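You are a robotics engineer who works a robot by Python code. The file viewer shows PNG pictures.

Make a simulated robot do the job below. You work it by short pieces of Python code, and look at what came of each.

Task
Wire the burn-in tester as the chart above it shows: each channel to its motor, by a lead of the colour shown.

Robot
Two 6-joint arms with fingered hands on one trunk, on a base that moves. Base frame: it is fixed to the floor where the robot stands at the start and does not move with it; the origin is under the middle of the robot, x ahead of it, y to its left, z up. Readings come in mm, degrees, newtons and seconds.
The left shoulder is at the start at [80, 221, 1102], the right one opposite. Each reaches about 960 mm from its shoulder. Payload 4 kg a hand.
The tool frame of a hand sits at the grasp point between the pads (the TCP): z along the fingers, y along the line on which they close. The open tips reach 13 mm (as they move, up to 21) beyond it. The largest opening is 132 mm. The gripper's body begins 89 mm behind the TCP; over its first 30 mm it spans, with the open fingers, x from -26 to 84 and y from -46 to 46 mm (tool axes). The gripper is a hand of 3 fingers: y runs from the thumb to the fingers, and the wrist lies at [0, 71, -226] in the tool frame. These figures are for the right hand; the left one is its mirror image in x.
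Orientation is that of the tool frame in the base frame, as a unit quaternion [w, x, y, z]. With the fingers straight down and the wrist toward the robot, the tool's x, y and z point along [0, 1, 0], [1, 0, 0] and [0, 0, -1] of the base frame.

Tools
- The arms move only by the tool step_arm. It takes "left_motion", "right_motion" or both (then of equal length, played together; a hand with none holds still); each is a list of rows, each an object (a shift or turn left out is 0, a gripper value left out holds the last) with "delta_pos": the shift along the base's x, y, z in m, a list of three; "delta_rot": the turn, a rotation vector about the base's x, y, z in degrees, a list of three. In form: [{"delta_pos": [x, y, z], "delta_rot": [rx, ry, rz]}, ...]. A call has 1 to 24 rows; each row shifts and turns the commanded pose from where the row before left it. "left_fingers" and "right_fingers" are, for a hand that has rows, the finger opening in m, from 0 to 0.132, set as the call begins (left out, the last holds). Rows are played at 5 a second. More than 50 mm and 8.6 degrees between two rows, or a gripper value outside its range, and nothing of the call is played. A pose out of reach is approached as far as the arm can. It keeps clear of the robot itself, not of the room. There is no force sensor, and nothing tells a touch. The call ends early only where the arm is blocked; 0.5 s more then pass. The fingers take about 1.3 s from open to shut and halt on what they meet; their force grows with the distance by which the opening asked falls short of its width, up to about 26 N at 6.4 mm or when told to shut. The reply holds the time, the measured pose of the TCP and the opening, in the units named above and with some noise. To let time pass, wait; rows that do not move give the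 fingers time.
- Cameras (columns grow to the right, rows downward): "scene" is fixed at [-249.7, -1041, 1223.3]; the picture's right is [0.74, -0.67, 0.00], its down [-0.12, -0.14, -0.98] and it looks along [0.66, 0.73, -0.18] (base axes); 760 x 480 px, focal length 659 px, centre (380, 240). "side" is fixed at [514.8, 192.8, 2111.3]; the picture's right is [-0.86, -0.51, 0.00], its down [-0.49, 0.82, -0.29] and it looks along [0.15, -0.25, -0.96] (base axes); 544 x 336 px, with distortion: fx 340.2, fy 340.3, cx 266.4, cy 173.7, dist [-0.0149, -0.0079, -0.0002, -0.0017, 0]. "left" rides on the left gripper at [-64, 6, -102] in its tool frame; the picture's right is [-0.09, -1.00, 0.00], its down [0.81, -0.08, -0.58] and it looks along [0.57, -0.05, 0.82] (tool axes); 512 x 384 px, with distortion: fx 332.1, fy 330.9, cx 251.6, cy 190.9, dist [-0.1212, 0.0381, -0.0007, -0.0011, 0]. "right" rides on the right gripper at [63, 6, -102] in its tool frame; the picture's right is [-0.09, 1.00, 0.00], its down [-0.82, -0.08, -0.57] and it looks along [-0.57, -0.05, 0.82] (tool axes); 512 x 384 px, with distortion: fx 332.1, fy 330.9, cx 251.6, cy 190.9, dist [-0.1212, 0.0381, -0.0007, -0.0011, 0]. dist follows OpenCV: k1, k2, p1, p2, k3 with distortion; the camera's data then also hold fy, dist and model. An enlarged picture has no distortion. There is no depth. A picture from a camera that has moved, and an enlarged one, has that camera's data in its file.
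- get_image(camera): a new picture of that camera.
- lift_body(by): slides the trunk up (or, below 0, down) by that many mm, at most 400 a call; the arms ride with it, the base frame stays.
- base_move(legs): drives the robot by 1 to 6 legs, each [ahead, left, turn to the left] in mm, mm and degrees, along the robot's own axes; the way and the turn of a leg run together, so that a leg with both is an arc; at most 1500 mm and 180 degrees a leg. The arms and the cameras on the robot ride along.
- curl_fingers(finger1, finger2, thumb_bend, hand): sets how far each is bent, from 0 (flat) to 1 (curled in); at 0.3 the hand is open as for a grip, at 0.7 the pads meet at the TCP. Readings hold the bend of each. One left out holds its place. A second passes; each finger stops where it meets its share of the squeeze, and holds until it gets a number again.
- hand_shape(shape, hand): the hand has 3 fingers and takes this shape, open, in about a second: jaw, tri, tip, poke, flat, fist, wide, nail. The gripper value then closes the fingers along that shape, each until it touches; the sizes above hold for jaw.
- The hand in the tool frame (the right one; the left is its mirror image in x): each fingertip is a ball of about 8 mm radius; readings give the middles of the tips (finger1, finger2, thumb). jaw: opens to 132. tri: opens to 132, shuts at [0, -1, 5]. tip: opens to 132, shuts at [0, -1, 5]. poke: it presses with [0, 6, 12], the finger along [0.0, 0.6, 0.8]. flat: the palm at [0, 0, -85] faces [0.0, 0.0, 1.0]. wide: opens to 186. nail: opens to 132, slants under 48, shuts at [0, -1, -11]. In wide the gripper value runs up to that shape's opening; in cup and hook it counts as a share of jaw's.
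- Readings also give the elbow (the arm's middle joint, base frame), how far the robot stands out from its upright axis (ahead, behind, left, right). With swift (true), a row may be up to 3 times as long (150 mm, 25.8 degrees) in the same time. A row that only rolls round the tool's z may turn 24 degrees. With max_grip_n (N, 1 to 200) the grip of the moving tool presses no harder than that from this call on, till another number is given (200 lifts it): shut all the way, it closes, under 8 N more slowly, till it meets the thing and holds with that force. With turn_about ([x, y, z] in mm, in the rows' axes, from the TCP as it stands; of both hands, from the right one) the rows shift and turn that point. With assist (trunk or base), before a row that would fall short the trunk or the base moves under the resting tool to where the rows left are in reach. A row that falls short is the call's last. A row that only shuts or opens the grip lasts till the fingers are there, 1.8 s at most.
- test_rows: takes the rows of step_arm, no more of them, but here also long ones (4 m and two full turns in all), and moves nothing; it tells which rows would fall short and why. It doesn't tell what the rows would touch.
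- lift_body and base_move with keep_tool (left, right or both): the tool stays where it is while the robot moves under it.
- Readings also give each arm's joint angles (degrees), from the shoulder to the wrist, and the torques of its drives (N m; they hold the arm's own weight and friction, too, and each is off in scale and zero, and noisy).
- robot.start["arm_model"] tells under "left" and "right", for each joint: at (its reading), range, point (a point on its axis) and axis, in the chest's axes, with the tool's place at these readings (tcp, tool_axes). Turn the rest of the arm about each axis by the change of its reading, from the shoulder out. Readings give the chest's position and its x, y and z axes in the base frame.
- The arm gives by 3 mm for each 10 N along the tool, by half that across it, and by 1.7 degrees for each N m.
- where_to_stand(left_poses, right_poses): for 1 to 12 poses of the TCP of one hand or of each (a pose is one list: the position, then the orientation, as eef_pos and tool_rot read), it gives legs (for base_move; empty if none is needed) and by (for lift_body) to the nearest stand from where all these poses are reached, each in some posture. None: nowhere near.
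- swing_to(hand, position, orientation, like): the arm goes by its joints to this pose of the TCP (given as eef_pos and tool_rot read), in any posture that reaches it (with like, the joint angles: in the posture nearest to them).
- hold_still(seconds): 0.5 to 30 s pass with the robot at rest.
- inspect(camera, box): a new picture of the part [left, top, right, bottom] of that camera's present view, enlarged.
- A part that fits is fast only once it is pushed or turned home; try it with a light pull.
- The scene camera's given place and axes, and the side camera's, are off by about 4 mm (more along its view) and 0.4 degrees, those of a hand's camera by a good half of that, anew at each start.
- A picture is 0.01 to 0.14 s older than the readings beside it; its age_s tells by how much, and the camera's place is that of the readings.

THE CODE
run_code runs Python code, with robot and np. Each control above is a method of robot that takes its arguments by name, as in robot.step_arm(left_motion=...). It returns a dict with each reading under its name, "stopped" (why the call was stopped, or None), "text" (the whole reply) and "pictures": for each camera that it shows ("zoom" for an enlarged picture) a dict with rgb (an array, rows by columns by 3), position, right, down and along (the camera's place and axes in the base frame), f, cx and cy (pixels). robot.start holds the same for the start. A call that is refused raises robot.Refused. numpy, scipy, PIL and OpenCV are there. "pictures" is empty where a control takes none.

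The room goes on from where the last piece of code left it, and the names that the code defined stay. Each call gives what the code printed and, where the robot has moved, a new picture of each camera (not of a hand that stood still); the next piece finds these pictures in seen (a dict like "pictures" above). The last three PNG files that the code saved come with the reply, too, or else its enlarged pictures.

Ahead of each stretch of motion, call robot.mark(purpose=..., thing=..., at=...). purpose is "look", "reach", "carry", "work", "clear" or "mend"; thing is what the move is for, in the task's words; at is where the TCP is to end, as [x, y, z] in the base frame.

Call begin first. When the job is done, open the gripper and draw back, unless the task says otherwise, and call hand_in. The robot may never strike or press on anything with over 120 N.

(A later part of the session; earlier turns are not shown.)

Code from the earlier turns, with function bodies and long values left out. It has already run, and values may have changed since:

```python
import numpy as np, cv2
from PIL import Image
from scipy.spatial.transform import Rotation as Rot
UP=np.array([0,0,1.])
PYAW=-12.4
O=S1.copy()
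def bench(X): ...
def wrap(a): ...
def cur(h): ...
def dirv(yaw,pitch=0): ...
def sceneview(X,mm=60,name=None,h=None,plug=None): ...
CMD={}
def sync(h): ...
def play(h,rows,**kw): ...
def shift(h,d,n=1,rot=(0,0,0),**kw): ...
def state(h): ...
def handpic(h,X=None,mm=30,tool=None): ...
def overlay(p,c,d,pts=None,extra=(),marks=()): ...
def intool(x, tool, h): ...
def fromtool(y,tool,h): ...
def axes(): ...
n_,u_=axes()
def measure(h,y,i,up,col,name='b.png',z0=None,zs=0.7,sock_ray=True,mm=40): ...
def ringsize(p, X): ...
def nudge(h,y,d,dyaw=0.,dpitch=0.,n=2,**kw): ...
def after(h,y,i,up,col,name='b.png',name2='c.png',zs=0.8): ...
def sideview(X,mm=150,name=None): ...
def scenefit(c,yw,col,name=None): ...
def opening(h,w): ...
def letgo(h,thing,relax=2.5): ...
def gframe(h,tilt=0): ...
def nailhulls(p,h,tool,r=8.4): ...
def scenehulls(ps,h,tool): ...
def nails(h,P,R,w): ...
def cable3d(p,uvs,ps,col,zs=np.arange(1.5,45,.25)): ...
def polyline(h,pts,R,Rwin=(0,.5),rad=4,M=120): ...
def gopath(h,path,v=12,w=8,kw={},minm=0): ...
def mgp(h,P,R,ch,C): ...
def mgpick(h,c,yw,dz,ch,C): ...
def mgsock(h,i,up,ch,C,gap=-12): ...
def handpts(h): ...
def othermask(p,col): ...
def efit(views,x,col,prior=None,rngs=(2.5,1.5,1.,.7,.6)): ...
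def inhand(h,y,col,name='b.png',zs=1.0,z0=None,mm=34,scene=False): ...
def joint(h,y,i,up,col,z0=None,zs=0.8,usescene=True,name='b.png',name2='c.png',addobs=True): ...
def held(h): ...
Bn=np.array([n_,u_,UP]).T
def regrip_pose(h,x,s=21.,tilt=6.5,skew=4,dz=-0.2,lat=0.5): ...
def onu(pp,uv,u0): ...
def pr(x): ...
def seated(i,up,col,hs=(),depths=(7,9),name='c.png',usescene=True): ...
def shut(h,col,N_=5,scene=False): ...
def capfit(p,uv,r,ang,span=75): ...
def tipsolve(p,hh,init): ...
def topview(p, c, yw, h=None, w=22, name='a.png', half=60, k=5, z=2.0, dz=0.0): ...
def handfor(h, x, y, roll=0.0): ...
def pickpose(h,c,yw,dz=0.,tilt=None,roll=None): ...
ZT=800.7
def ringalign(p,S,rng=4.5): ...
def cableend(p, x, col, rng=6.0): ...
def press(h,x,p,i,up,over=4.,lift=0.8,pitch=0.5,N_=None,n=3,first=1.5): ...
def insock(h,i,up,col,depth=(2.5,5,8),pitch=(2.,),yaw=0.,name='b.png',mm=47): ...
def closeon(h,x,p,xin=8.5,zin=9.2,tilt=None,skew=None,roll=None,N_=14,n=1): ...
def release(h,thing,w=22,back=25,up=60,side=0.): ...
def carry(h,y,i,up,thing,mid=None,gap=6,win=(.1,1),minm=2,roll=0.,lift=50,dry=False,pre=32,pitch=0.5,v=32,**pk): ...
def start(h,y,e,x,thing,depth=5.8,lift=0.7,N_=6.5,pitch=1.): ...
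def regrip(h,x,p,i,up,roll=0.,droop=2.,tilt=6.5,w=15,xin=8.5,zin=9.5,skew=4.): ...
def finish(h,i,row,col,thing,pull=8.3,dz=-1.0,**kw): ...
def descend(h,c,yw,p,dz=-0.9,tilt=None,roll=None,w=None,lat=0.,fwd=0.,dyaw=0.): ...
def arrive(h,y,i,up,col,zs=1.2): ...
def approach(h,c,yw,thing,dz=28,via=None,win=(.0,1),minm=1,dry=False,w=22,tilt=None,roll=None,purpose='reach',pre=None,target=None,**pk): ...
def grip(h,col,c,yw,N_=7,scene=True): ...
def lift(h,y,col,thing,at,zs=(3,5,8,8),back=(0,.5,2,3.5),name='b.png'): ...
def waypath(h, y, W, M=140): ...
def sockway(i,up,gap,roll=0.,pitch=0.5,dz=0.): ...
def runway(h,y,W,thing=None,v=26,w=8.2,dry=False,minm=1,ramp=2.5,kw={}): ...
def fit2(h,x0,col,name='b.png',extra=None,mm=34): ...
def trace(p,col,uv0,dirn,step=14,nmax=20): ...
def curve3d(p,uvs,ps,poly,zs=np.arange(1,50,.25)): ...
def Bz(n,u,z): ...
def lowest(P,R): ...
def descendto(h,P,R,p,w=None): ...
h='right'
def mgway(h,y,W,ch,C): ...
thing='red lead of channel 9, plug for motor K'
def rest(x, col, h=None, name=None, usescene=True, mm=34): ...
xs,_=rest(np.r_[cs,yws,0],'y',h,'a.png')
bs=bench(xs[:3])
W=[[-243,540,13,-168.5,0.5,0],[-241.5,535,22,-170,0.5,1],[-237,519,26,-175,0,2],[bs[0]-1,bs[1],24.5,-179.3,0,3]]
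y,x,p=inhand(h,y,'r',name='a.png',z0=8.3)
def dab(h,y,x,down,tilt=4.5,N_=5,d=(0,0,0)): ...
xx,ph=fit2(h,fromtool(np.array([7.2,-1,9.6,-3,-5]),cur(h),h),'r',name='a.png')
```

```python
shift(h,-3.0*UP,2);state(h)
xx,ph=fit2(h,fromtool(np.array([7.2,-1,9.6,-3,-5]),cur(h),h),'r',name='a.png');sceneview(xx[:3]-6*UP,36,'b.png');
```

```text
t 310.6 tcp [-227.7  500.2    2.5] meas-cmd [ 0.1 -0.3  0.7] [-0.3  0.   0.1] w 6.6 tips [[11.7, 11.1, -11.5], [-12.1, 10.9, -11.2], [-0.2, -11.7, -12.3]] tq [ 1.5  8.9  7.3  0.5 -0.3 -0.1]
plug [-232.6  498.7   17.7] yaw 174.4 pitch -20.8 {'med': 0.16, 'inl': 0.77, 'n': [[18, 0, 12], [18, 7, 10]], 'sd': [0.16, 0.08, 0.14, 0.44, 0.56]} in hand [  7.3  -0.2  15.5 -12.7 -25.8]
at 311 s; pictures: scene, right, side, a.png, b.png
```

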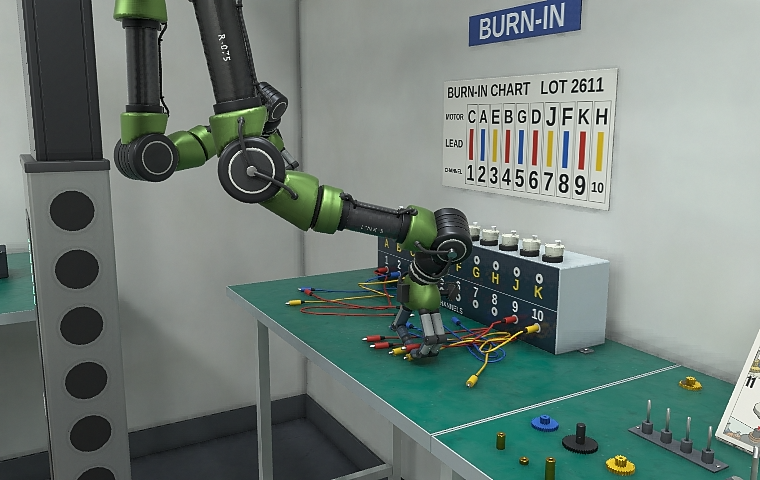

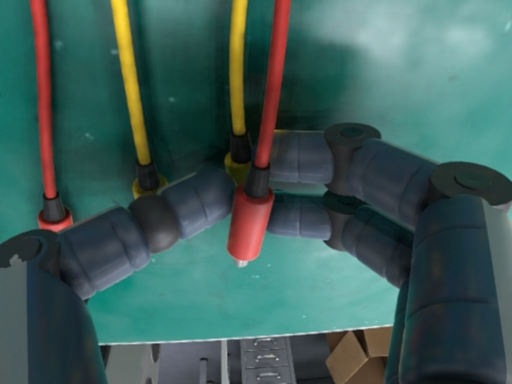

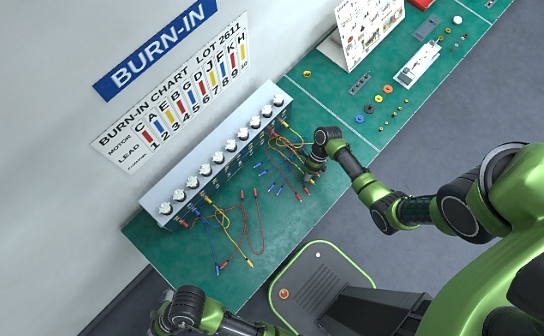

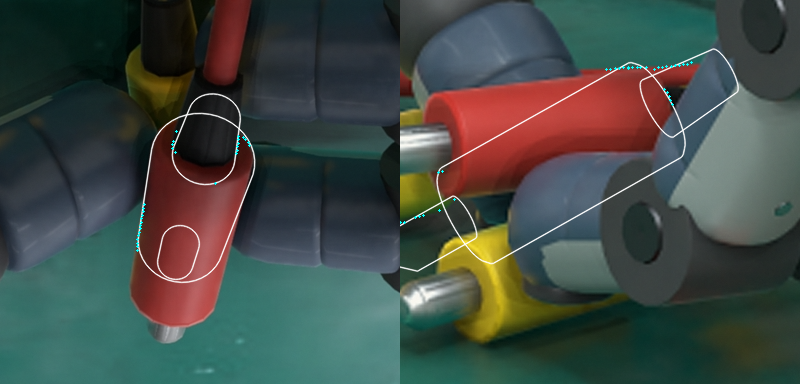

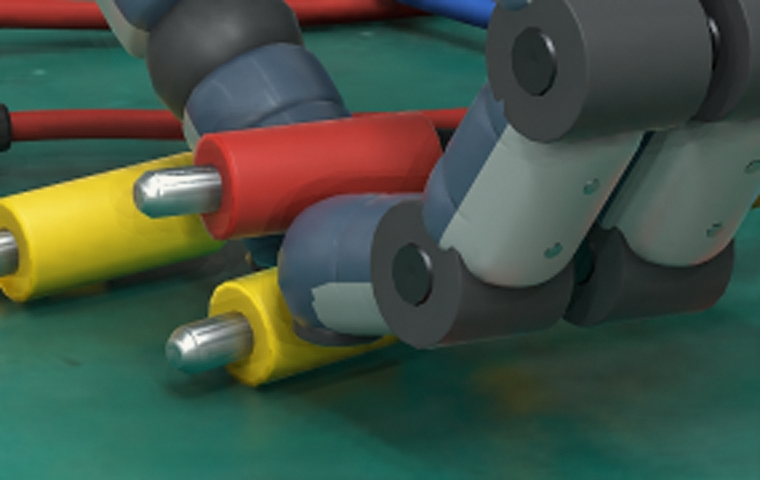

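```python
ph=handpic(h,X=xx[:3],mm=40);ps=sceneview(xx[:3],40)
res=[]
for yy in ([12,-1,21,-12,0],[13,-1,23,-12,3],[11,-1,20,-10,-4],[15,-2,21,-14,0]):
    try:
        x1,E,q=efit([(ph,[]),(ps,scenehulls(ps,h,ph['tool']))],fromtool(np.array(yy,float),ph['tool'],h),'r',rngs=(4,3,2,1.3,.9,.6));res.append((sum(map(sum,q['n']))*q['inl'],x1,E,q))
    except ValueError: pass
_,x1,E,q=max(res,key=lambda t:t[0]);print(bench(x1[:3])-UP*(ZT-O[2]),wrap(x1[3]-PYAW),x1[4],q,intool(x1,ph['tool'],h))
Image.fromarray(np.hstack([overlay(ph,x1[:3],dirv(x1[3],x1[4]),E[0])[:,56:-56],overlay(ps,x1[:3],dirv(x1[3],x1[4]),E[1])[48:432,180:580]])).save('a.png')
```

```text
[-234.2  498.8   21.5] 171.3923432165064 -0.117299316955455 {'med': 0.08, 'inl': 0.95, 'n': [[127, 16, 33], [21, 3, 1]], 'sd': [0.13, 0.05, 0.09, 0.21, 0.31]} [  8.1  -0.7  18.6 -14.1  -4.9]
at 311 s; pictures: a.png
```

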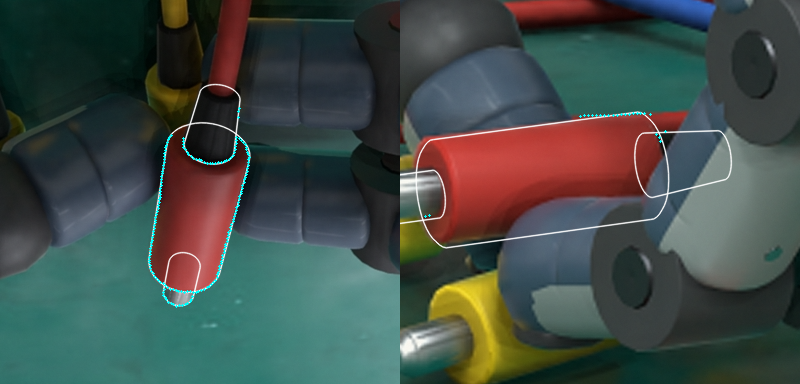

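```python
robot.mark(purpose='mend',thing='grip on the red plug for motor K',at=(cur(h)[0]+UP*4).round().tolist())
Pt,Rt=ph['tool'];x2=np.r_[x1[:2],ZT+17.7,x1[3]+2,0]
P,R=handfor(h,x2,[8.2,-0.4,10.6,-4,-5.5],2.);rot=Rot.from_matrix(R@Rt.T).as_rotvec(degrees=True);d=P-Pt;print(d@Bn,rot)
play(h,[{'delta_pos':[0,0,0]}]+[{'delta_pos':list(d/2000),'delta_rot':list(rot/2)}]*2,max_grip_n=5,**opening(h,14));state(h)
xx,ph=fit2(h,x2,'r',name='a.png');sceneview(xx[:3]-6*UP,36,'b.png');
```

```text
[ 0.7 -0.   4.1] [ 1.4 -0.3 -8. ]
t 312.8 tcp [-227.   499.1    6.8] meas-cmd [ 0.1 -1.3  0.9] [-0.3 -0.1  0. ] w 13.9 tips [[10.7, 14.8, -10.0], [-12.2, 15.3, -10.8], [0.0, -16.0, -11.7]] tq [ 1.1  8.2  7.8  0.6 -0.3  0. ]
plug [-234.8  499.6   16.9] yaw 173.8 pitch 0.4 {'med': 0.12, 'inl': 0.94, 'n': [[122, 17, 25], [6, 35, 0]], 'sd': [0.08, 0.05, 0.1, 0.23, 0.39]} in hand [ 8.5  0.1  9.1 -3.4 -5.1]
at 313 s; pictures: scene, right, side, a.png, b.png
```

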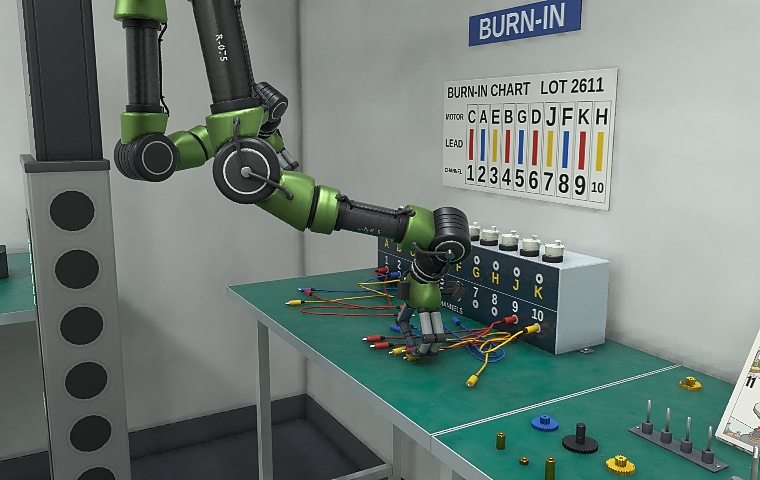

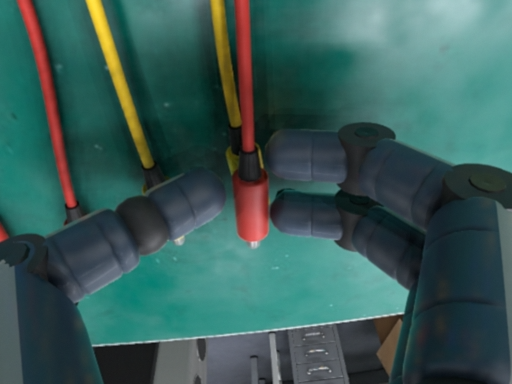

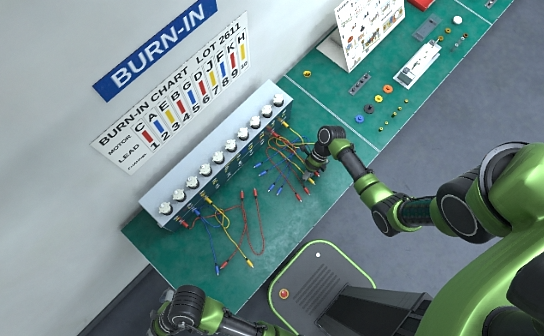

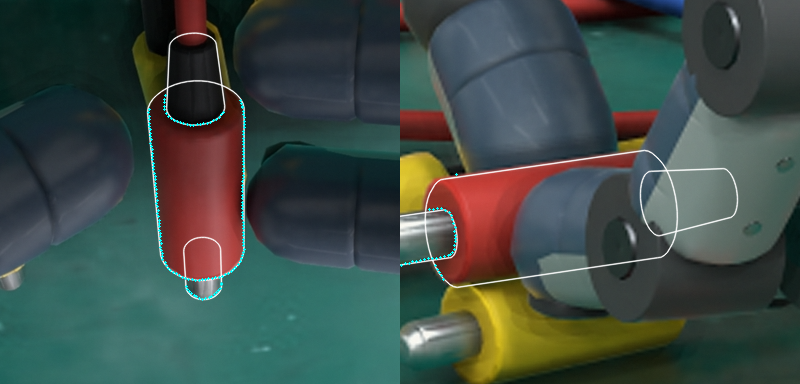

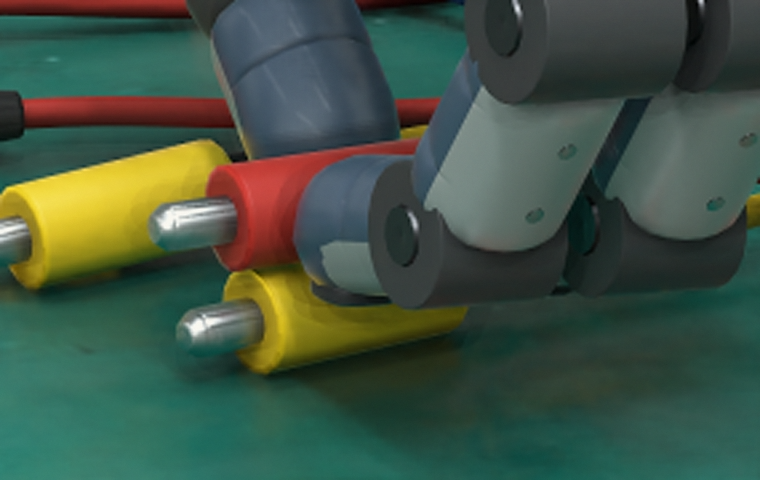

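```python
shift(h,[0,0,0],1,max_grip_n=12,**opening(h,0));state(h)
y,x,p=inhand(h,[8.5,-0.4,10,-4,-5.5],'r',name='a.png',z0=10);sceneview(x[:3]-6*UP,36,'b.png');
```

```text
t 313.8 tcp [-226.9  499.1    6.6] meas-cmd [ 0.2 -1.3  0.7] [-0.3 -0.  -0.1] w 6.6 tips [[11.8, 10.0, -10.8], [-12.4, 11.7, -11.3], [-0.8, -11.4, -12.3]] tq [ 1.3  8.7  7.2  0.5 -0.4 -0. ]
in hand [ 8.4 -0.9  9.4 -4.4 -6.3] {'med': 0.07, 'inl': 1.0, 'n': [[64, 17, 22]], 'sd': [0.67, 0.22, 0.68, 0.31, 0.65]} world [-234.7  498.7   17. ] pitch -0.9
at 314 s; pictures: scene, right, side, a.png, b.png
```

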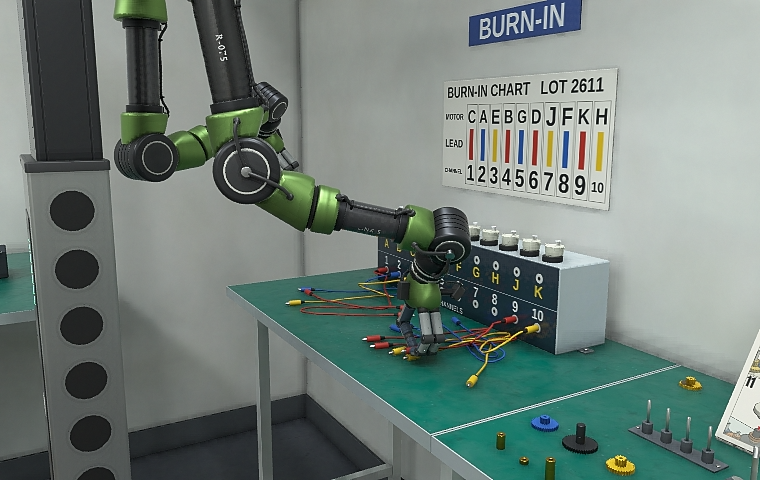

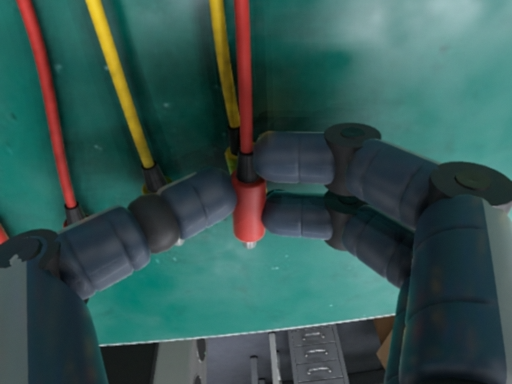

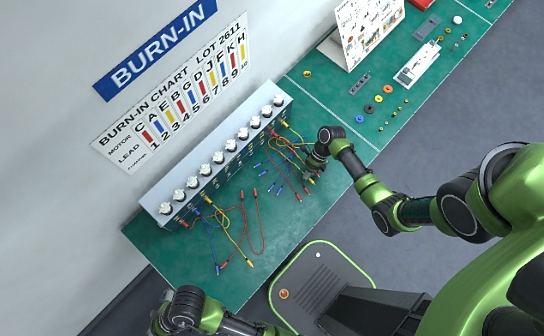

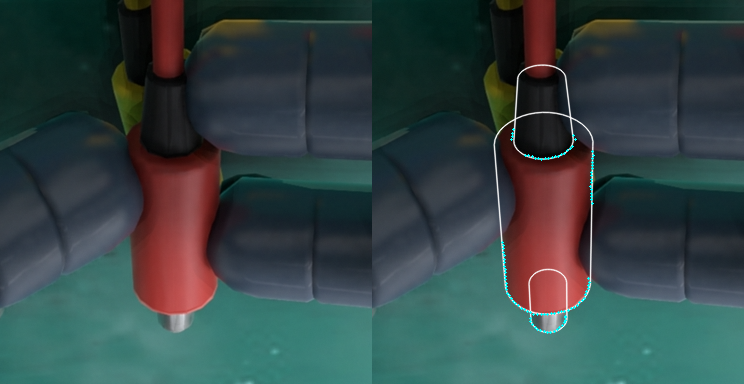

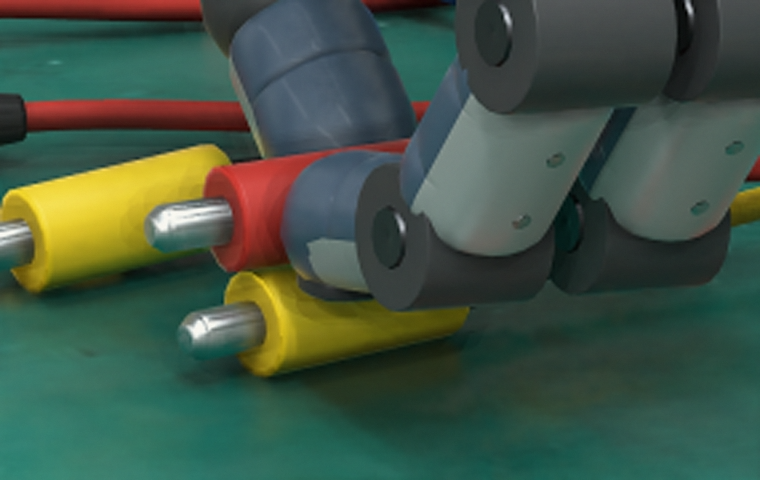

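```python
y[2]=9.7
W=[[-238,499,27,-184,-2,2],[-275,507,42,-176,-6,6],[-312,528,62,-160,-10,16]]
runway(h,y,W,thing=thing,v=24,ramp=1.5)
y1,x,p=inhand(h,y,'r',name='a.png',z0=9.7);sceneview(Bz(-170,490,15),170,'b.png');
```

```text
margins [ 84.6  49.5  44.8 129.8  13.7 102.4] |J6|min 94.0 elbow z 1147.0 hand low 42 panel 129 q end [  22.4  -16.5  102.2   18.8 -100.8   45.6]
t 315.6 tcp [-301.1  528.3   52.7] meas-cmd [ 1.4  0.4 -0.6] [-0.4 -0.1  0.1] w 6.5 tips [[11.8, 10.0, -10.8], [-12.4, 11.7, -11.3], [0.2, -12.3, -12.9]] tq [ 1.2  2.2  7.8  0.3 -0.3 -0. ]
held True
in hand [ 9.1 -0.9  8.4 -4.  -5.6] {'med': 0.07, 'inl': 0.96, 'n': [[72, 17, 39]], 'sd': [0.45, 0.21, 0.61, 0.29, 0.58]} world [-309.6  528.8   60.3] pitch -9.2
at 316 s; pictures: scene, right, side, a.png, b.png
```

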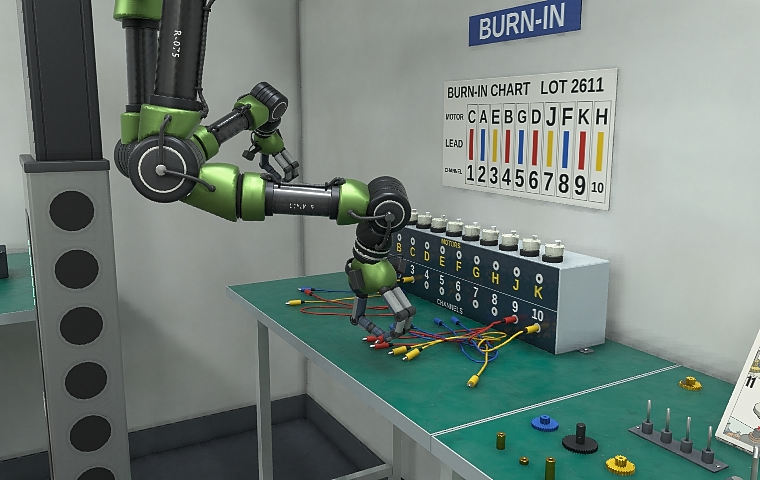

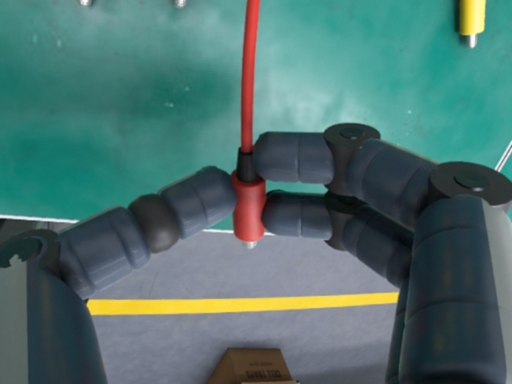

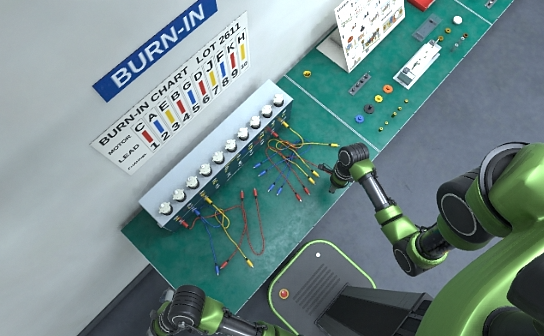

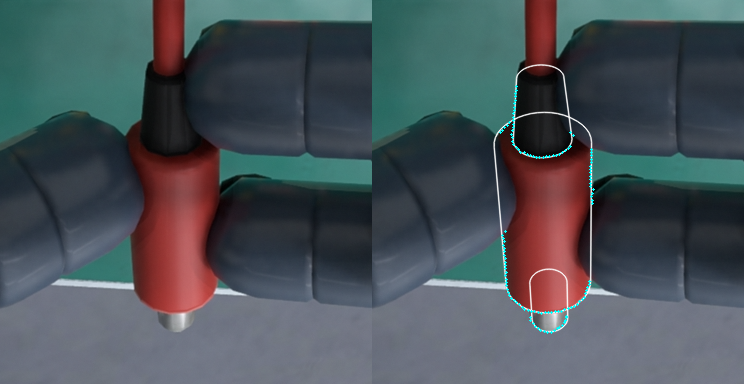

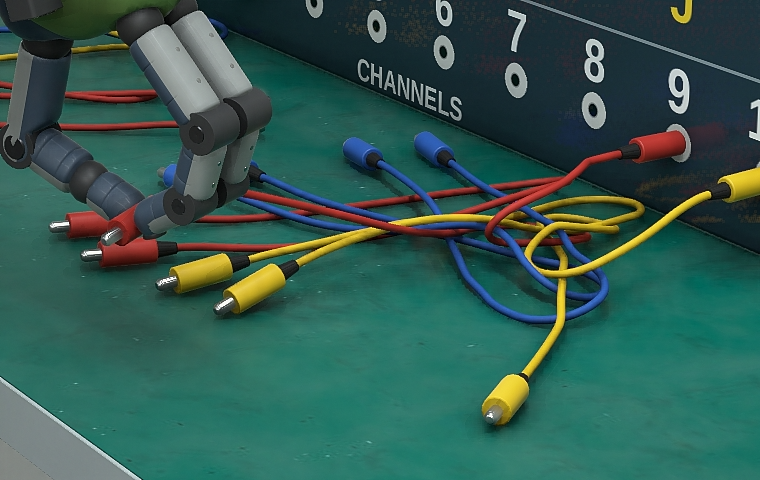

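```python
y=np.array([8.6,-0.9,9.3,-4.2,-6.])
W=[[-285,565,98,-118,-6,32],[-200,582,130,-66,0,25],[-112,570,138,-16,1,6],sockway(10,1,28,dz=2),sockway(10,1,6)]
runway(h,y,W,dry=True)
runway(h,y,W,thing=thing,v=34,ramp=2)
y,e,p,x=arrive(h,y,10,1,'r');sceneview(Bz(-130,500,55),190,'c.png');
```

```text
margins [ 83.1  46.1  37.  124.6  12.2  75.6] |J6|min 79.0 elbow z 1146.0 hand low 73 panel 17 q end [  6.6  18.5  72.4 -39.4 -78.8 -94.8]
25 rows; J6 [-101.0, -100.0, -99.0, -100.0, -102.0, -103.0, -100.0, -94.0, -87.0, -81.0, -79.0] J4 [102.0, 107.0, 110.0, 109.0, 107.0, 102.0, 97.0, 92.0, 87.0, 81.0, 72.0] J7 [45.0, 26.0, 3.0, -17.0, -35.0, -53.0, -69.0, -83.0, -92.0, -96.0, -95.0]
margins [ 83.1  46.1  37.  124.6  12.2  75.6] |J6|min 79.0 elbow z 1146.0 hand low 73 panel 17 q end [  6.6  18.5  72.4 -39.4 -78.8 -94.8]
t 320.9 tcp [-33.8 563.3 123.3] meas-cmd [ 0.5  0.9 -0.4] [ 0.5 -0.2  0.1] w 6.0 tips [[11.8, 10.0, -10.8], [-12.4, 11.7, -11.3], [0.2, -12.3, -12.9]] tq [ 1.7 15.1  8.2 -0.4  0.1 -0. ]
held True
hole r 3.18 40 pose off [0.2 2.1 0.4] ring [9.26, 0.19, -0.0] 119 depth by ring -0.9
hand  in hand [ 8.6 -0.9  8.4 -3.9 -6.2] tip-socket [-5.8 -1.3 -0.9] yaw 0.7 pitch 0.5 0.05 0.95 [[65, 6, 40]]
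joint in hand [ 8.4 -0.8  8.7 -3.9 -6.3] tip-socket [-6.  -1.3 -0.7] yaw 0.7 pitch 0.4 0.07 0.94 [[64, 6, 41], [16, 0, 12]]
bias [ 0.2 -1.  -0.3]
at 321 s; pictures: scene, right, side, b.png, c.png
```

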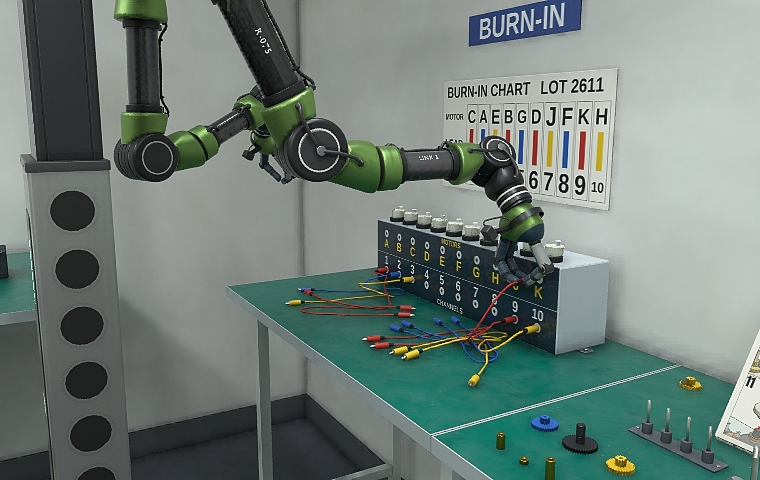

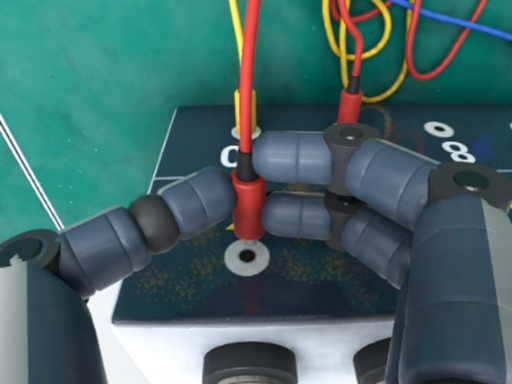

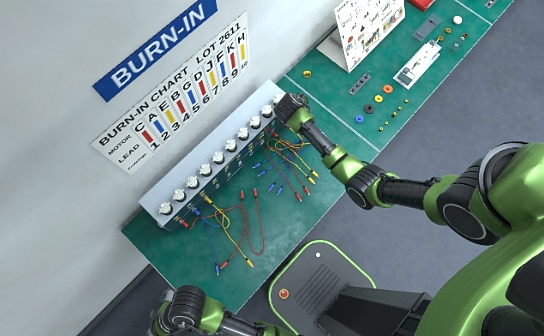

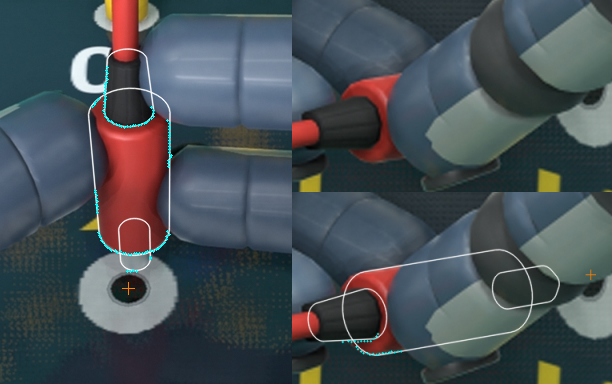

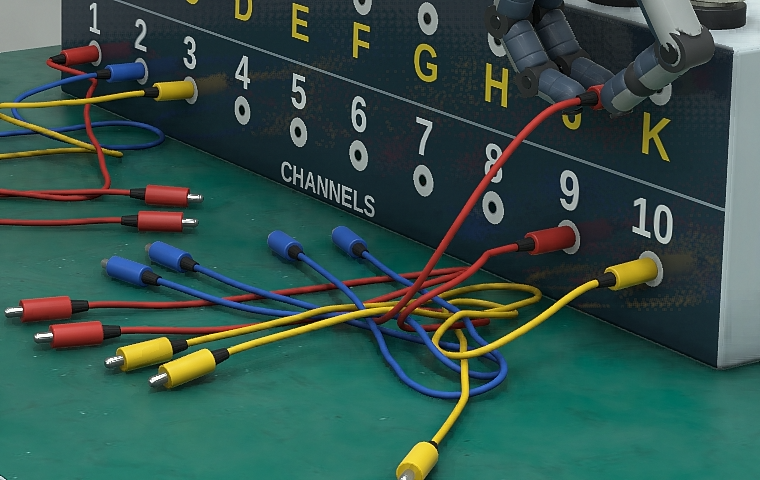

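```python
start(h,y,e,x,'red plug into motor socket K',depth=4.5,lift=0.7,N_=13,pitch=0.5)
x,e,p=insock(h,10,1,'r',depth=(2.5,4),pitch=(0.5,))
```

```text
t 322.1 tcp [-25.  563.7 125.5] meas-cmd [-1.3 -0.   0.4] [ 0.3 -0.1  0.2] w 6.0 tips [[11.8, 10.0, -10.8], [-12.4, 11.7, -11.3], [0.2, -12.3, -12.9]] tq [ 0.8 17.4  9.3 -0.4  0.8  0.2]
boot end [-42.6   0.    0.8] [0.5, 0.5] -> gap 7.3 yaw 0.0 pitch -1.1
face-socket [-7.3 -0.1  0.2] yaw -0.2 pitch -1.0 in hand [ 6.6 -0.6  9.4 -4.6 -7.5] axis over tips [ 1.  -2.7 -2.6] 0.12 0.67 [[39, 0, 36]] ring 16 off [-0.2  1.6 -0.2]
at 322 s; pictures: scene, right, side, b.png
```

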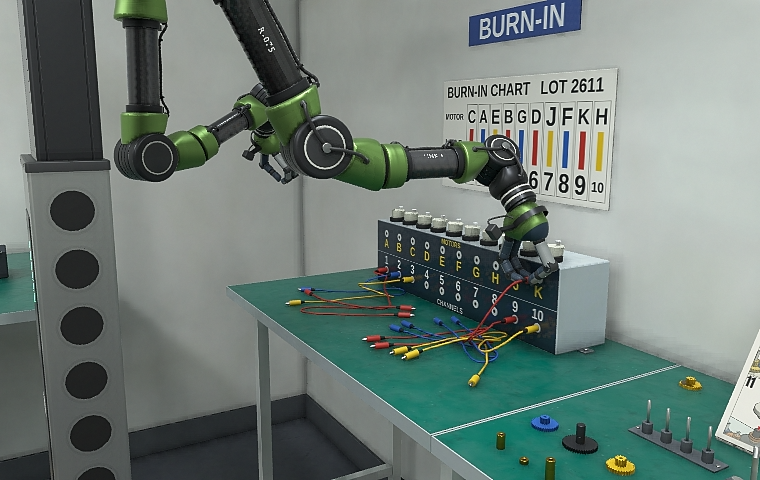

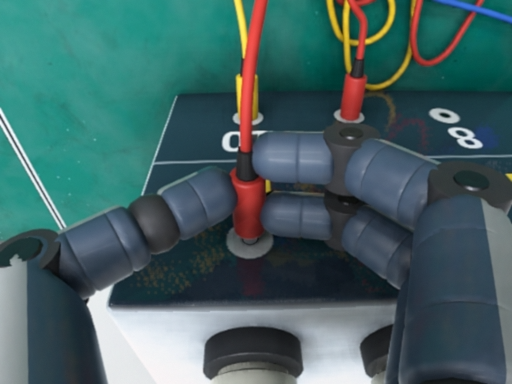

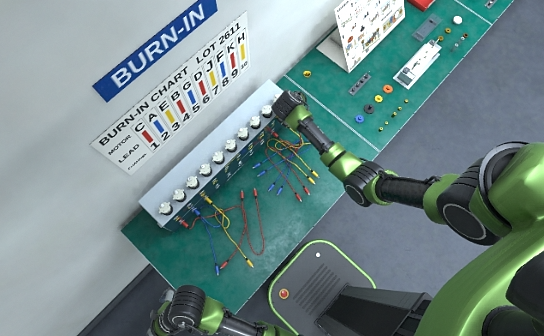

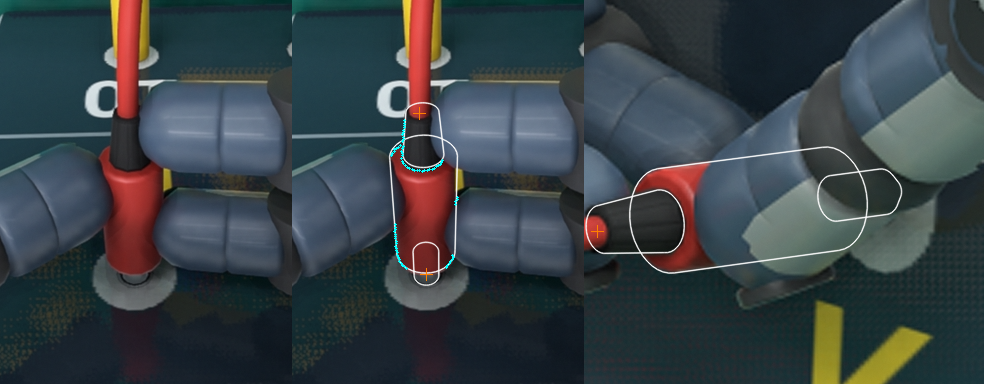

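```python
press(h,x,p,10,1,over=6,lift=1.0,pitch=-0.5,first=0.8,N_=14)
x,e,p=insock(h,10,1,'r',depth=(7,9),pitch=(0,))
```

```text
t 323.3 tcp [-16.3 563.7 125.4] meas-cmd [-5.9 -0.2 -0.4] [ 0.5  0.5 -0.1] w 6.2 tips [[11.8, 10.0, -10.8], [-12.4, 11.7, -11.3], [0.2, -10.9, -12.7]] tq [-0.3 23.8 11.5 -0.2  2.8  1.1]
boot end [-35.9   0.2   0.1] [0.2, 0.2] -> gap 0.6 yaw 0.3 pitch -0.1
face-socket [-0.2 -0.1 -0.1] yaw 0.2 pitch -0.3 in hand [ 6.7 -0.7  8.5 -4.2 -6.8] axis over tips [-0.1 -3.5 -3.4] 0.1 0.94 [[35, 0, 36]] ring 10 off [0.1 1.5 0.2]
at 323 s; pictures: scene, right, side, b.png
```

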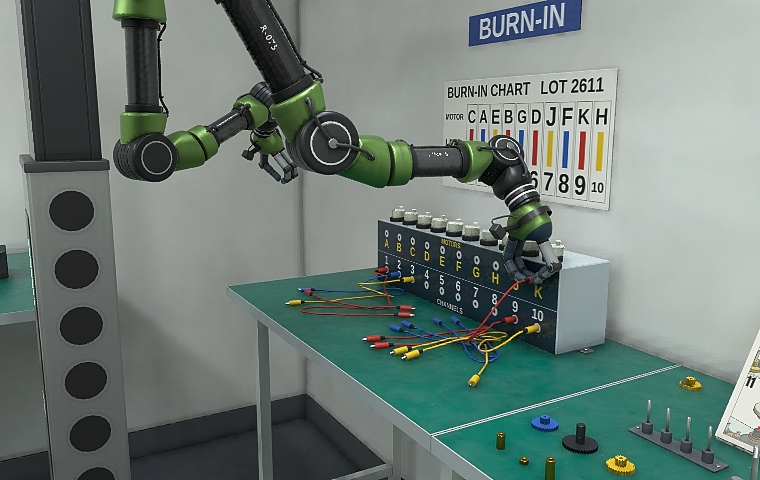

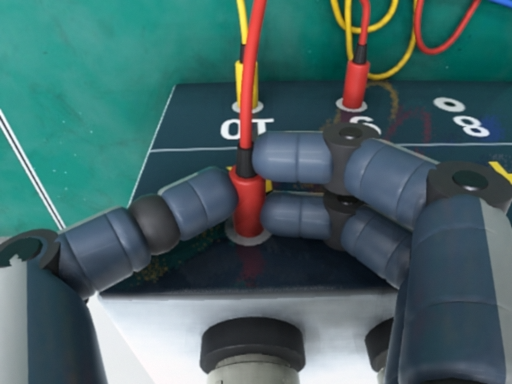

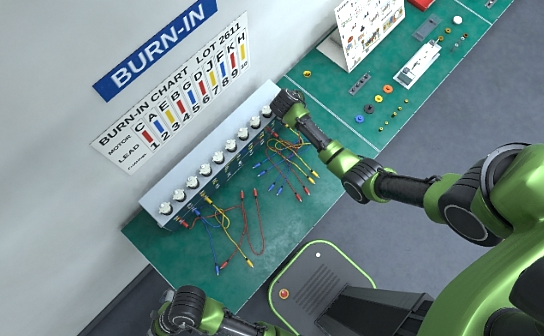

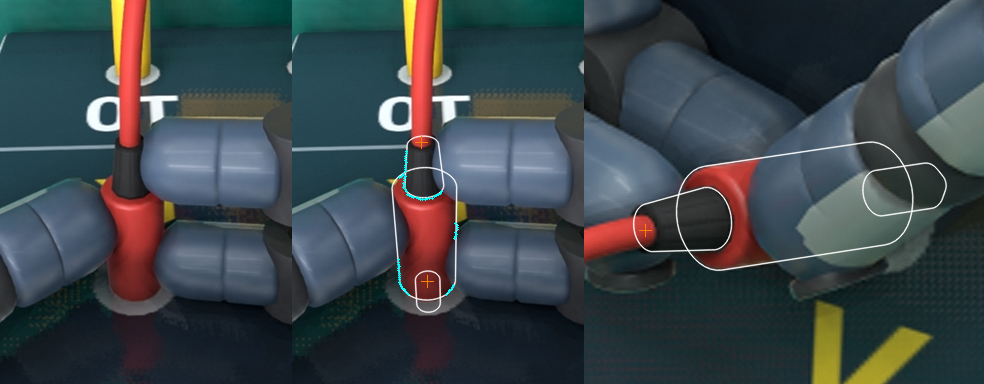

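```python
x,e,p=finish(h,10,1,'r','red plug in motor socket K',pull=7.8,dz=-0.4,back=35,up=42,side=0)
seated(10,1,'r',[h]);ps=sceneview(Bz(-170,490,25),180,'a.png')
xs,_=rest(np.r_[Bz(-233,500,7.5),PYAW+180,-8],'y',None,'b.png')
```

```text
t 324.2 tcp [-17.9 563.2 125.4] meas-cmd [ 0.3 -0.7 -0. ] [ 0.3  0.4 -0. ] w 6.2 tips [[11.8, 10.0, -10.8], [-12.4, 11.7, -11.3], [0.2, -10.9, -12.7]] tq [ 1.9 16.   9.2 -0.4  0.4  0. ]
boot end [-35.7   0.2   0.2] [0.4, 0.4] -> gap 0.4 yaw 0.3 pitch -0.2
face-socket [-0.3 -0.1  0. ] yaw 0.3 pitch -0.2 in hand [ 6.5 -0.7  9.1 -4.4 -7. ] axis over tips [ 0.5 -2.9 -2.8] 0.11 0.74 [[33, 0, 35]] ring 11 off [1.1 0.1 1.3]
t 325.7 tcp [-49.5 563.8 167.7] meas-cmd [ 2.7 -0.   0.3] [ 0.3  0.4 -0. ] w 21.6 tips [[11.5, 19.2, -10.6], [-12.1, 18.7, -11.2], [0.4, -20.7, -10.6]] tq [ 1.1 14.4  8.3 -0.3 -0.  -0.1]
10 1 r face-socket [ 0.5 -0.2  0. ] yaw 0.6 pitch -0.6 0.08 1.0 [[77, 0, 54], [119, 0, 44]]
[-233.9  495.6    7.2] yaw -174.3 pitch -5.5 0.06 0.94 [[142, 52, 16]] [0.27, 0.26, 0.13, 0.47, 0.3]
at 326 s; pictures: scene, right, side, c.png, a.png, b.png
```

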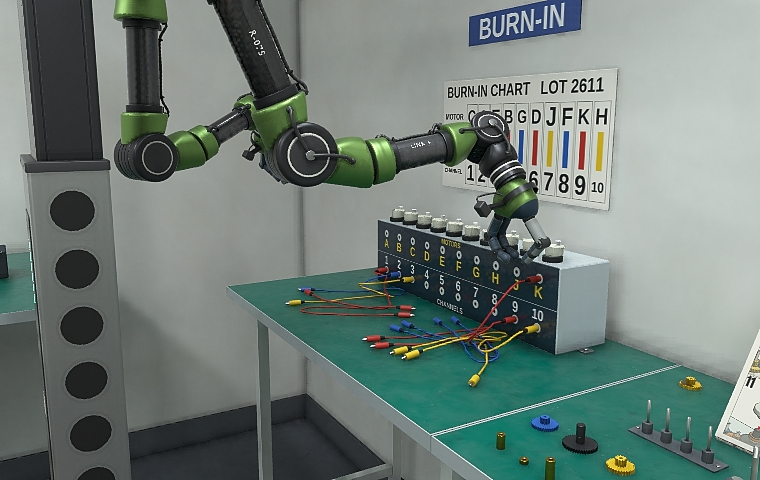

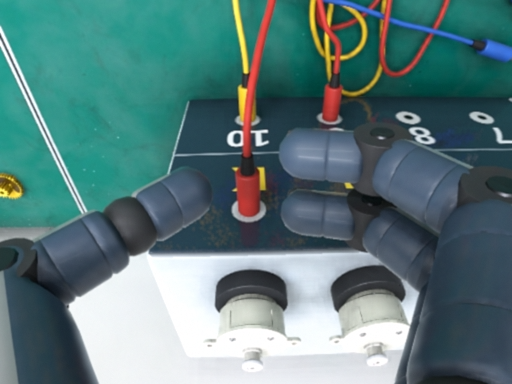

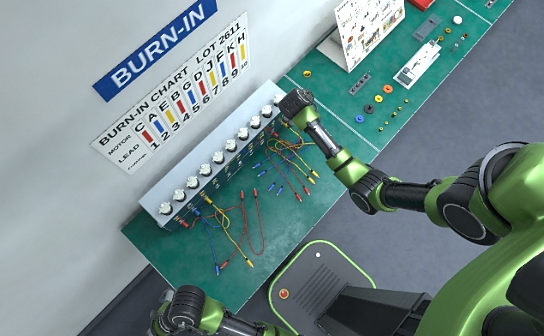

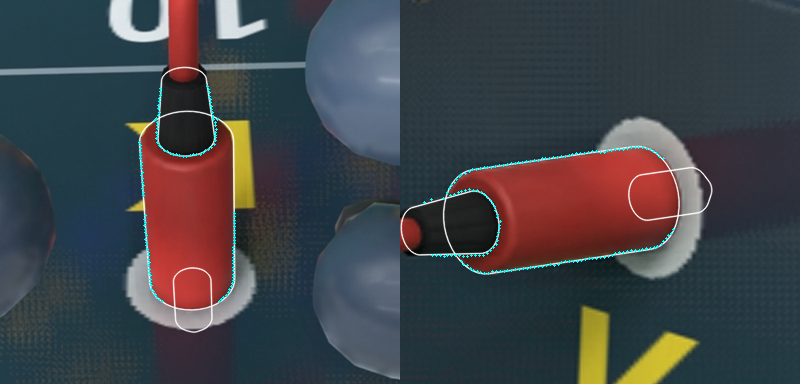

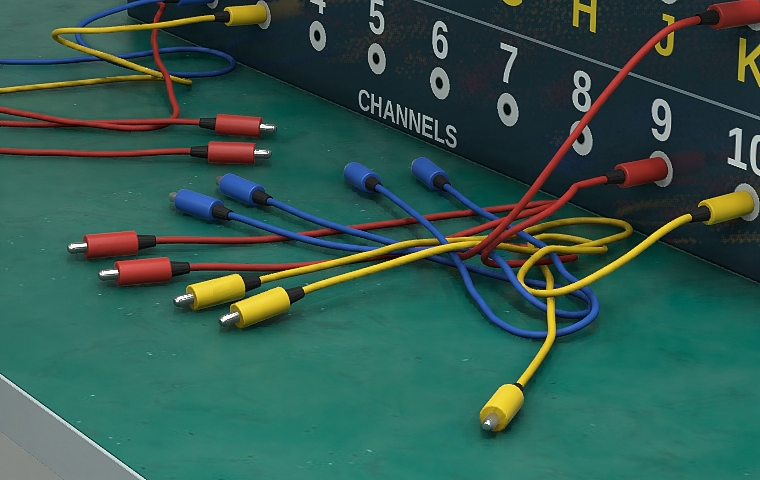

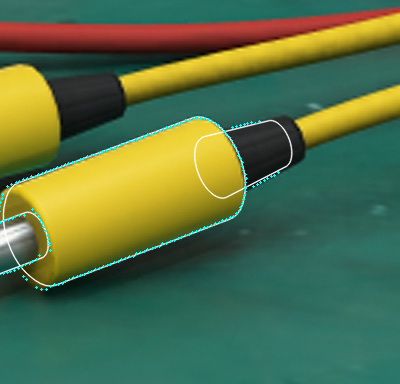

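```python
c,yw=Bz(-233,496.5,6),PYAW-178;thing='yellow lead of channel 7, plug for motor J'
P,R=pickpose(h,c,yw,28)
via=[Bz(-150,545,185),Bz(-225,500,120)]
approach(h,c,yw,thing,via=via,dry=True,win=(0,.97))
```

```text
margins [ 85.7  51.5  37.7 128.1  17.2  82.5] |J6|min 85.0 elbow z 1147.0 hand low 64 panel 37 q end [ 21.3  -0.5  80.5  35.9 -97.8  66.5]
[[-49.0, 564.0, 170.0], [-84.0, 555.0, 171.0], [-116.0, 545.0, 166.0], [-145.0, 535.0, 155.0], [-170.0, 525.0, 138.0], [-192.0, 515.0, 116.0], [-209.0, 507.0, 90.0], [-221.0, 500.0, 60.0], [-226.0, 497.0, 29.0]] 27
at 326 s; pictures: none, as the robot has not moved
```

```python
approach(h,c,yw,thing,via=via,win=(0,.97),w=21)
xs,p=rest(np.r_[c+UP*1.5,yw,-7],'y',h,'b.png');topview(p['full'],xs[:3],xs[3],h,21,'a.png',k=4,z=7)
x3,_=rest(np.r_[Bz(-241,464.8,7),PYAW+177,-4],'y',h,None)
```

```text
margins [ 85.7  51.5  37.7 128.1  17.2  82.5] |J6|min 85.0 elbow z 1147.0 hand low 64 panel 37 q end [ 21.3  -0.5  80.5  35.9 -97.8  66.5]
t 332.3 tcp [-227.9  495.5   25.2] meas-cmd [-2.2 -1.1 -0.7] [-0.   0.1  0.3] w 21.3 tips [[11.9, 17.7, -10.7], [-12.1, 18.7, -11.2], [0.4, -20.7, -10.6]] tq [ 1.4  7.7  7.7  0.6 -0.3 -0.1]
[-233.5  495.5    8. ] yaw 179.9 pitch -9.8 0.06 1.0 [[136, 14, 56]] [0.11, 0.04, 0.16, 0.19, 0.46]
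[-235.2  497.2    7.7] yaw 180.0 pitch -8.4 0.05 0.99 [[149, 50, 21]] [0.27, 0.26, 0.14, 0.63, 0.37]
[-239.7  465.8    6.8] yaw 176.5 pitch -4.0 0.05 1.0 [[53, 0, 55]] [0.29, 0.19, 0.27, 0.62, 1.22]
[-240.8  467.1    6.9] yaw 177.0 pitch -4.1 0.07 0.94 [[150, 40, 22]] [0.27, 0.28, 0.14, 0.69, 0.35]
at 332 s; pictures: scene, right, side, b.png, a.png
```

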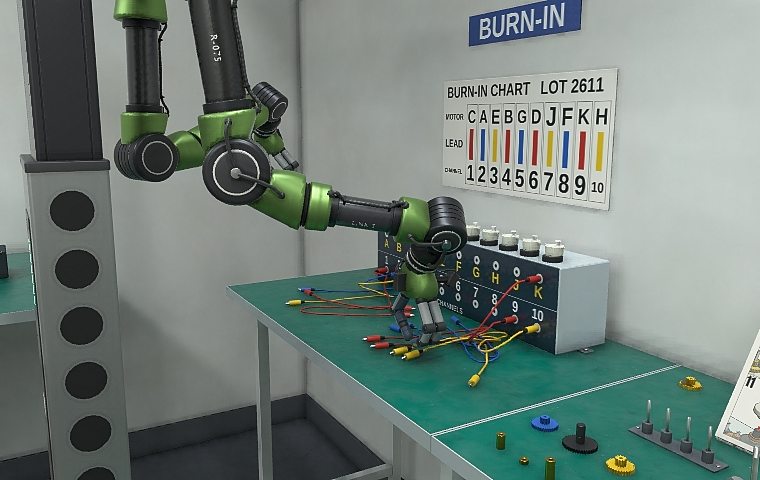

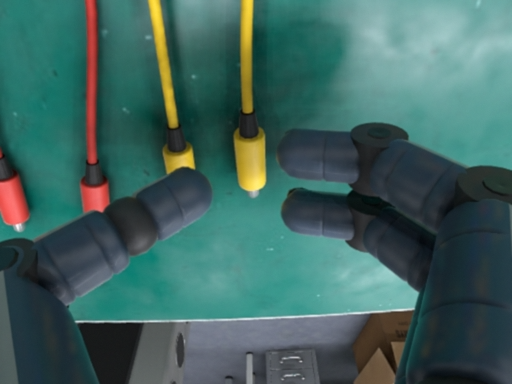

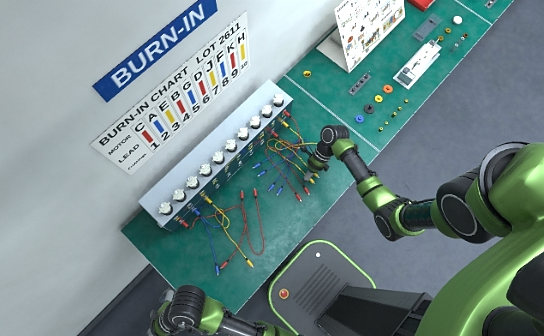

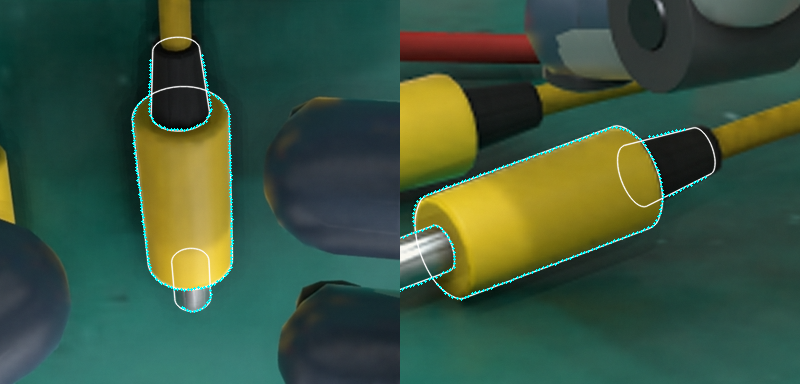

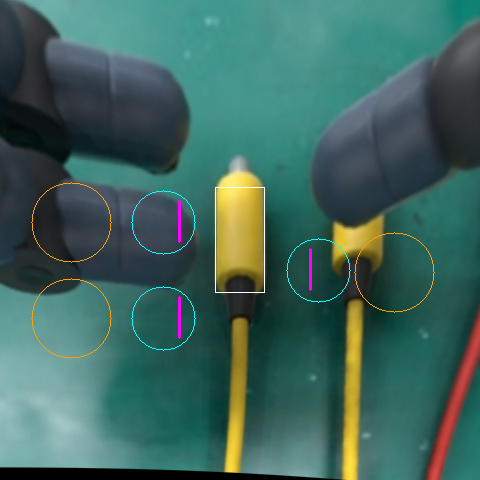

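```python
c,yw=xs[:3].copy(),xs[3]
descend(h,c,yw,p,dz=-0.4,tilt=0,w=16,lat=-1.0,fwd=-1.4,dyaw=2)
xs2,p=rest(xs,'y',h,'b.png');print(intool(xs2,p['tool'],h))
```

```text
margins [ 85.5  65.4  66.8 127.8  17.4 105.9] |J6|min 93.0 elbow z 1148.0 hand low 35 panel 136 q end [ 21.5   0.2  74.7  36.1 -92.9  62.5]
t 333.7 tcp [-224.9  497.8   -1.3] meas-cmd [-0.1  1.1  1.6] [ 0.   0.3 -0.1] w 15.5 tips [[11.8, 16.6, -11.1], [-11.7, 16.1, -11.8], [0.3, -17.0, -12.4]] tq [ 1.4  8.   6.5  0.6 -0.3 -0.1]
[-232.3  495.     8.1] yaw 179.7 pitch -10.5 0.07 1.0 [[115, 12, 44]] [0.13, 0.05, 0.15, 0.22, 0.4]
[-235.3  497.     7.8] yaw -179.4 pitch -8.9 0.06 0.99 [[65, 50, 10]] [0.27, 0.29, 0.14, 0.85, 0.44]
[  8.7  -1.9  11.1  -2.4 -10.7]
at 334 s; pictures: scene, right, side, b.png
```

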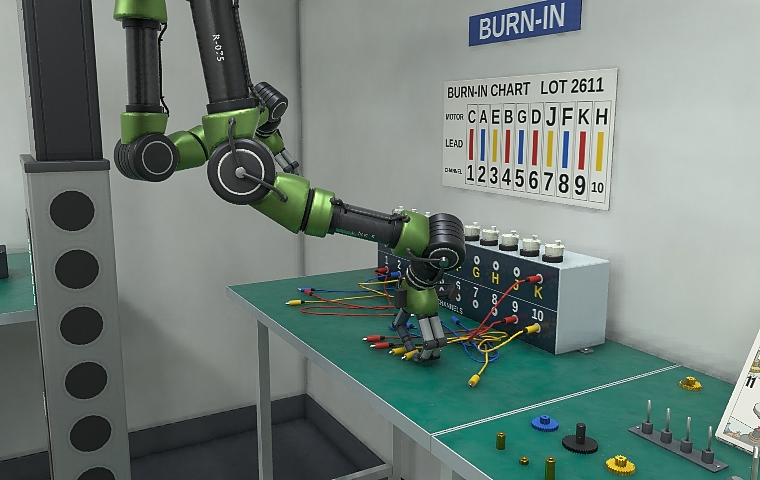

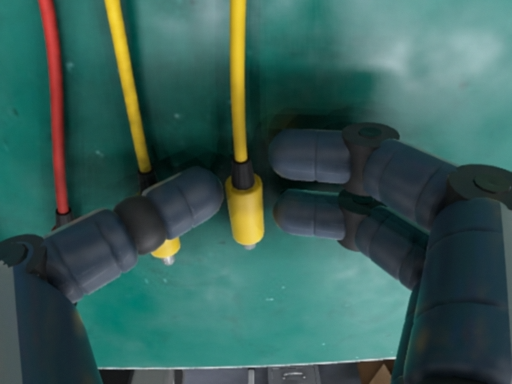

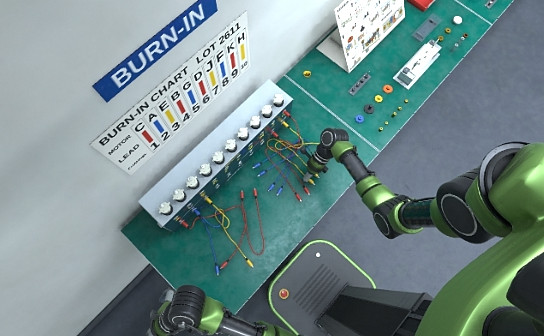

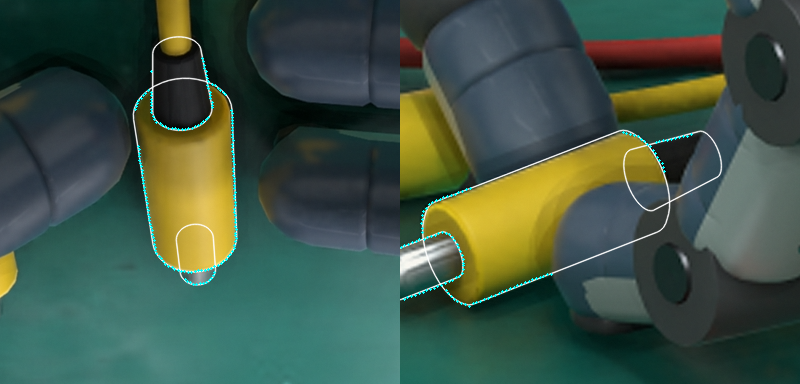

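```python
closeon(h,xs2,p,xin=8.6,zin=10.2,tilt=8.6,skew=3,N_=12)
y,x,p=inhand(h,[8.6,-0.6,10,-4,-8.5],'y',name='a.png',z0=10);sceneview(x[:3],36,'b.png');
```

```text
shift [ 0.3 -1.6  1.2] [-0.5 -2.1  0.6]
t 335.0 tcp [-224.8  495.2   -0.6] meas-cmd [-0.3  0.1  1.1] [-0.1  0.3 -0.1] w 5.6 tips [[11.6, 11.3, -10.3], [-12.6, 11.5, -9.7], [-0.4, -12.9, -10.7]] tq [ 1.4  7.7  7.1  0.5 -0.2 -0.1]
in hand [ 8.9 -0.9 10.7 -5.7 -8.9] {'med': 0.06, 'inl': 1.0, 'n': [[81, 11, 46]], 'sd': [0.39, 0.12, 0.52, 0.23, 0.53]} world [-233.1  494.1    8.3] pitch -11.0
at 335 s; pictures: scene, right, side, a.png, b.png
```

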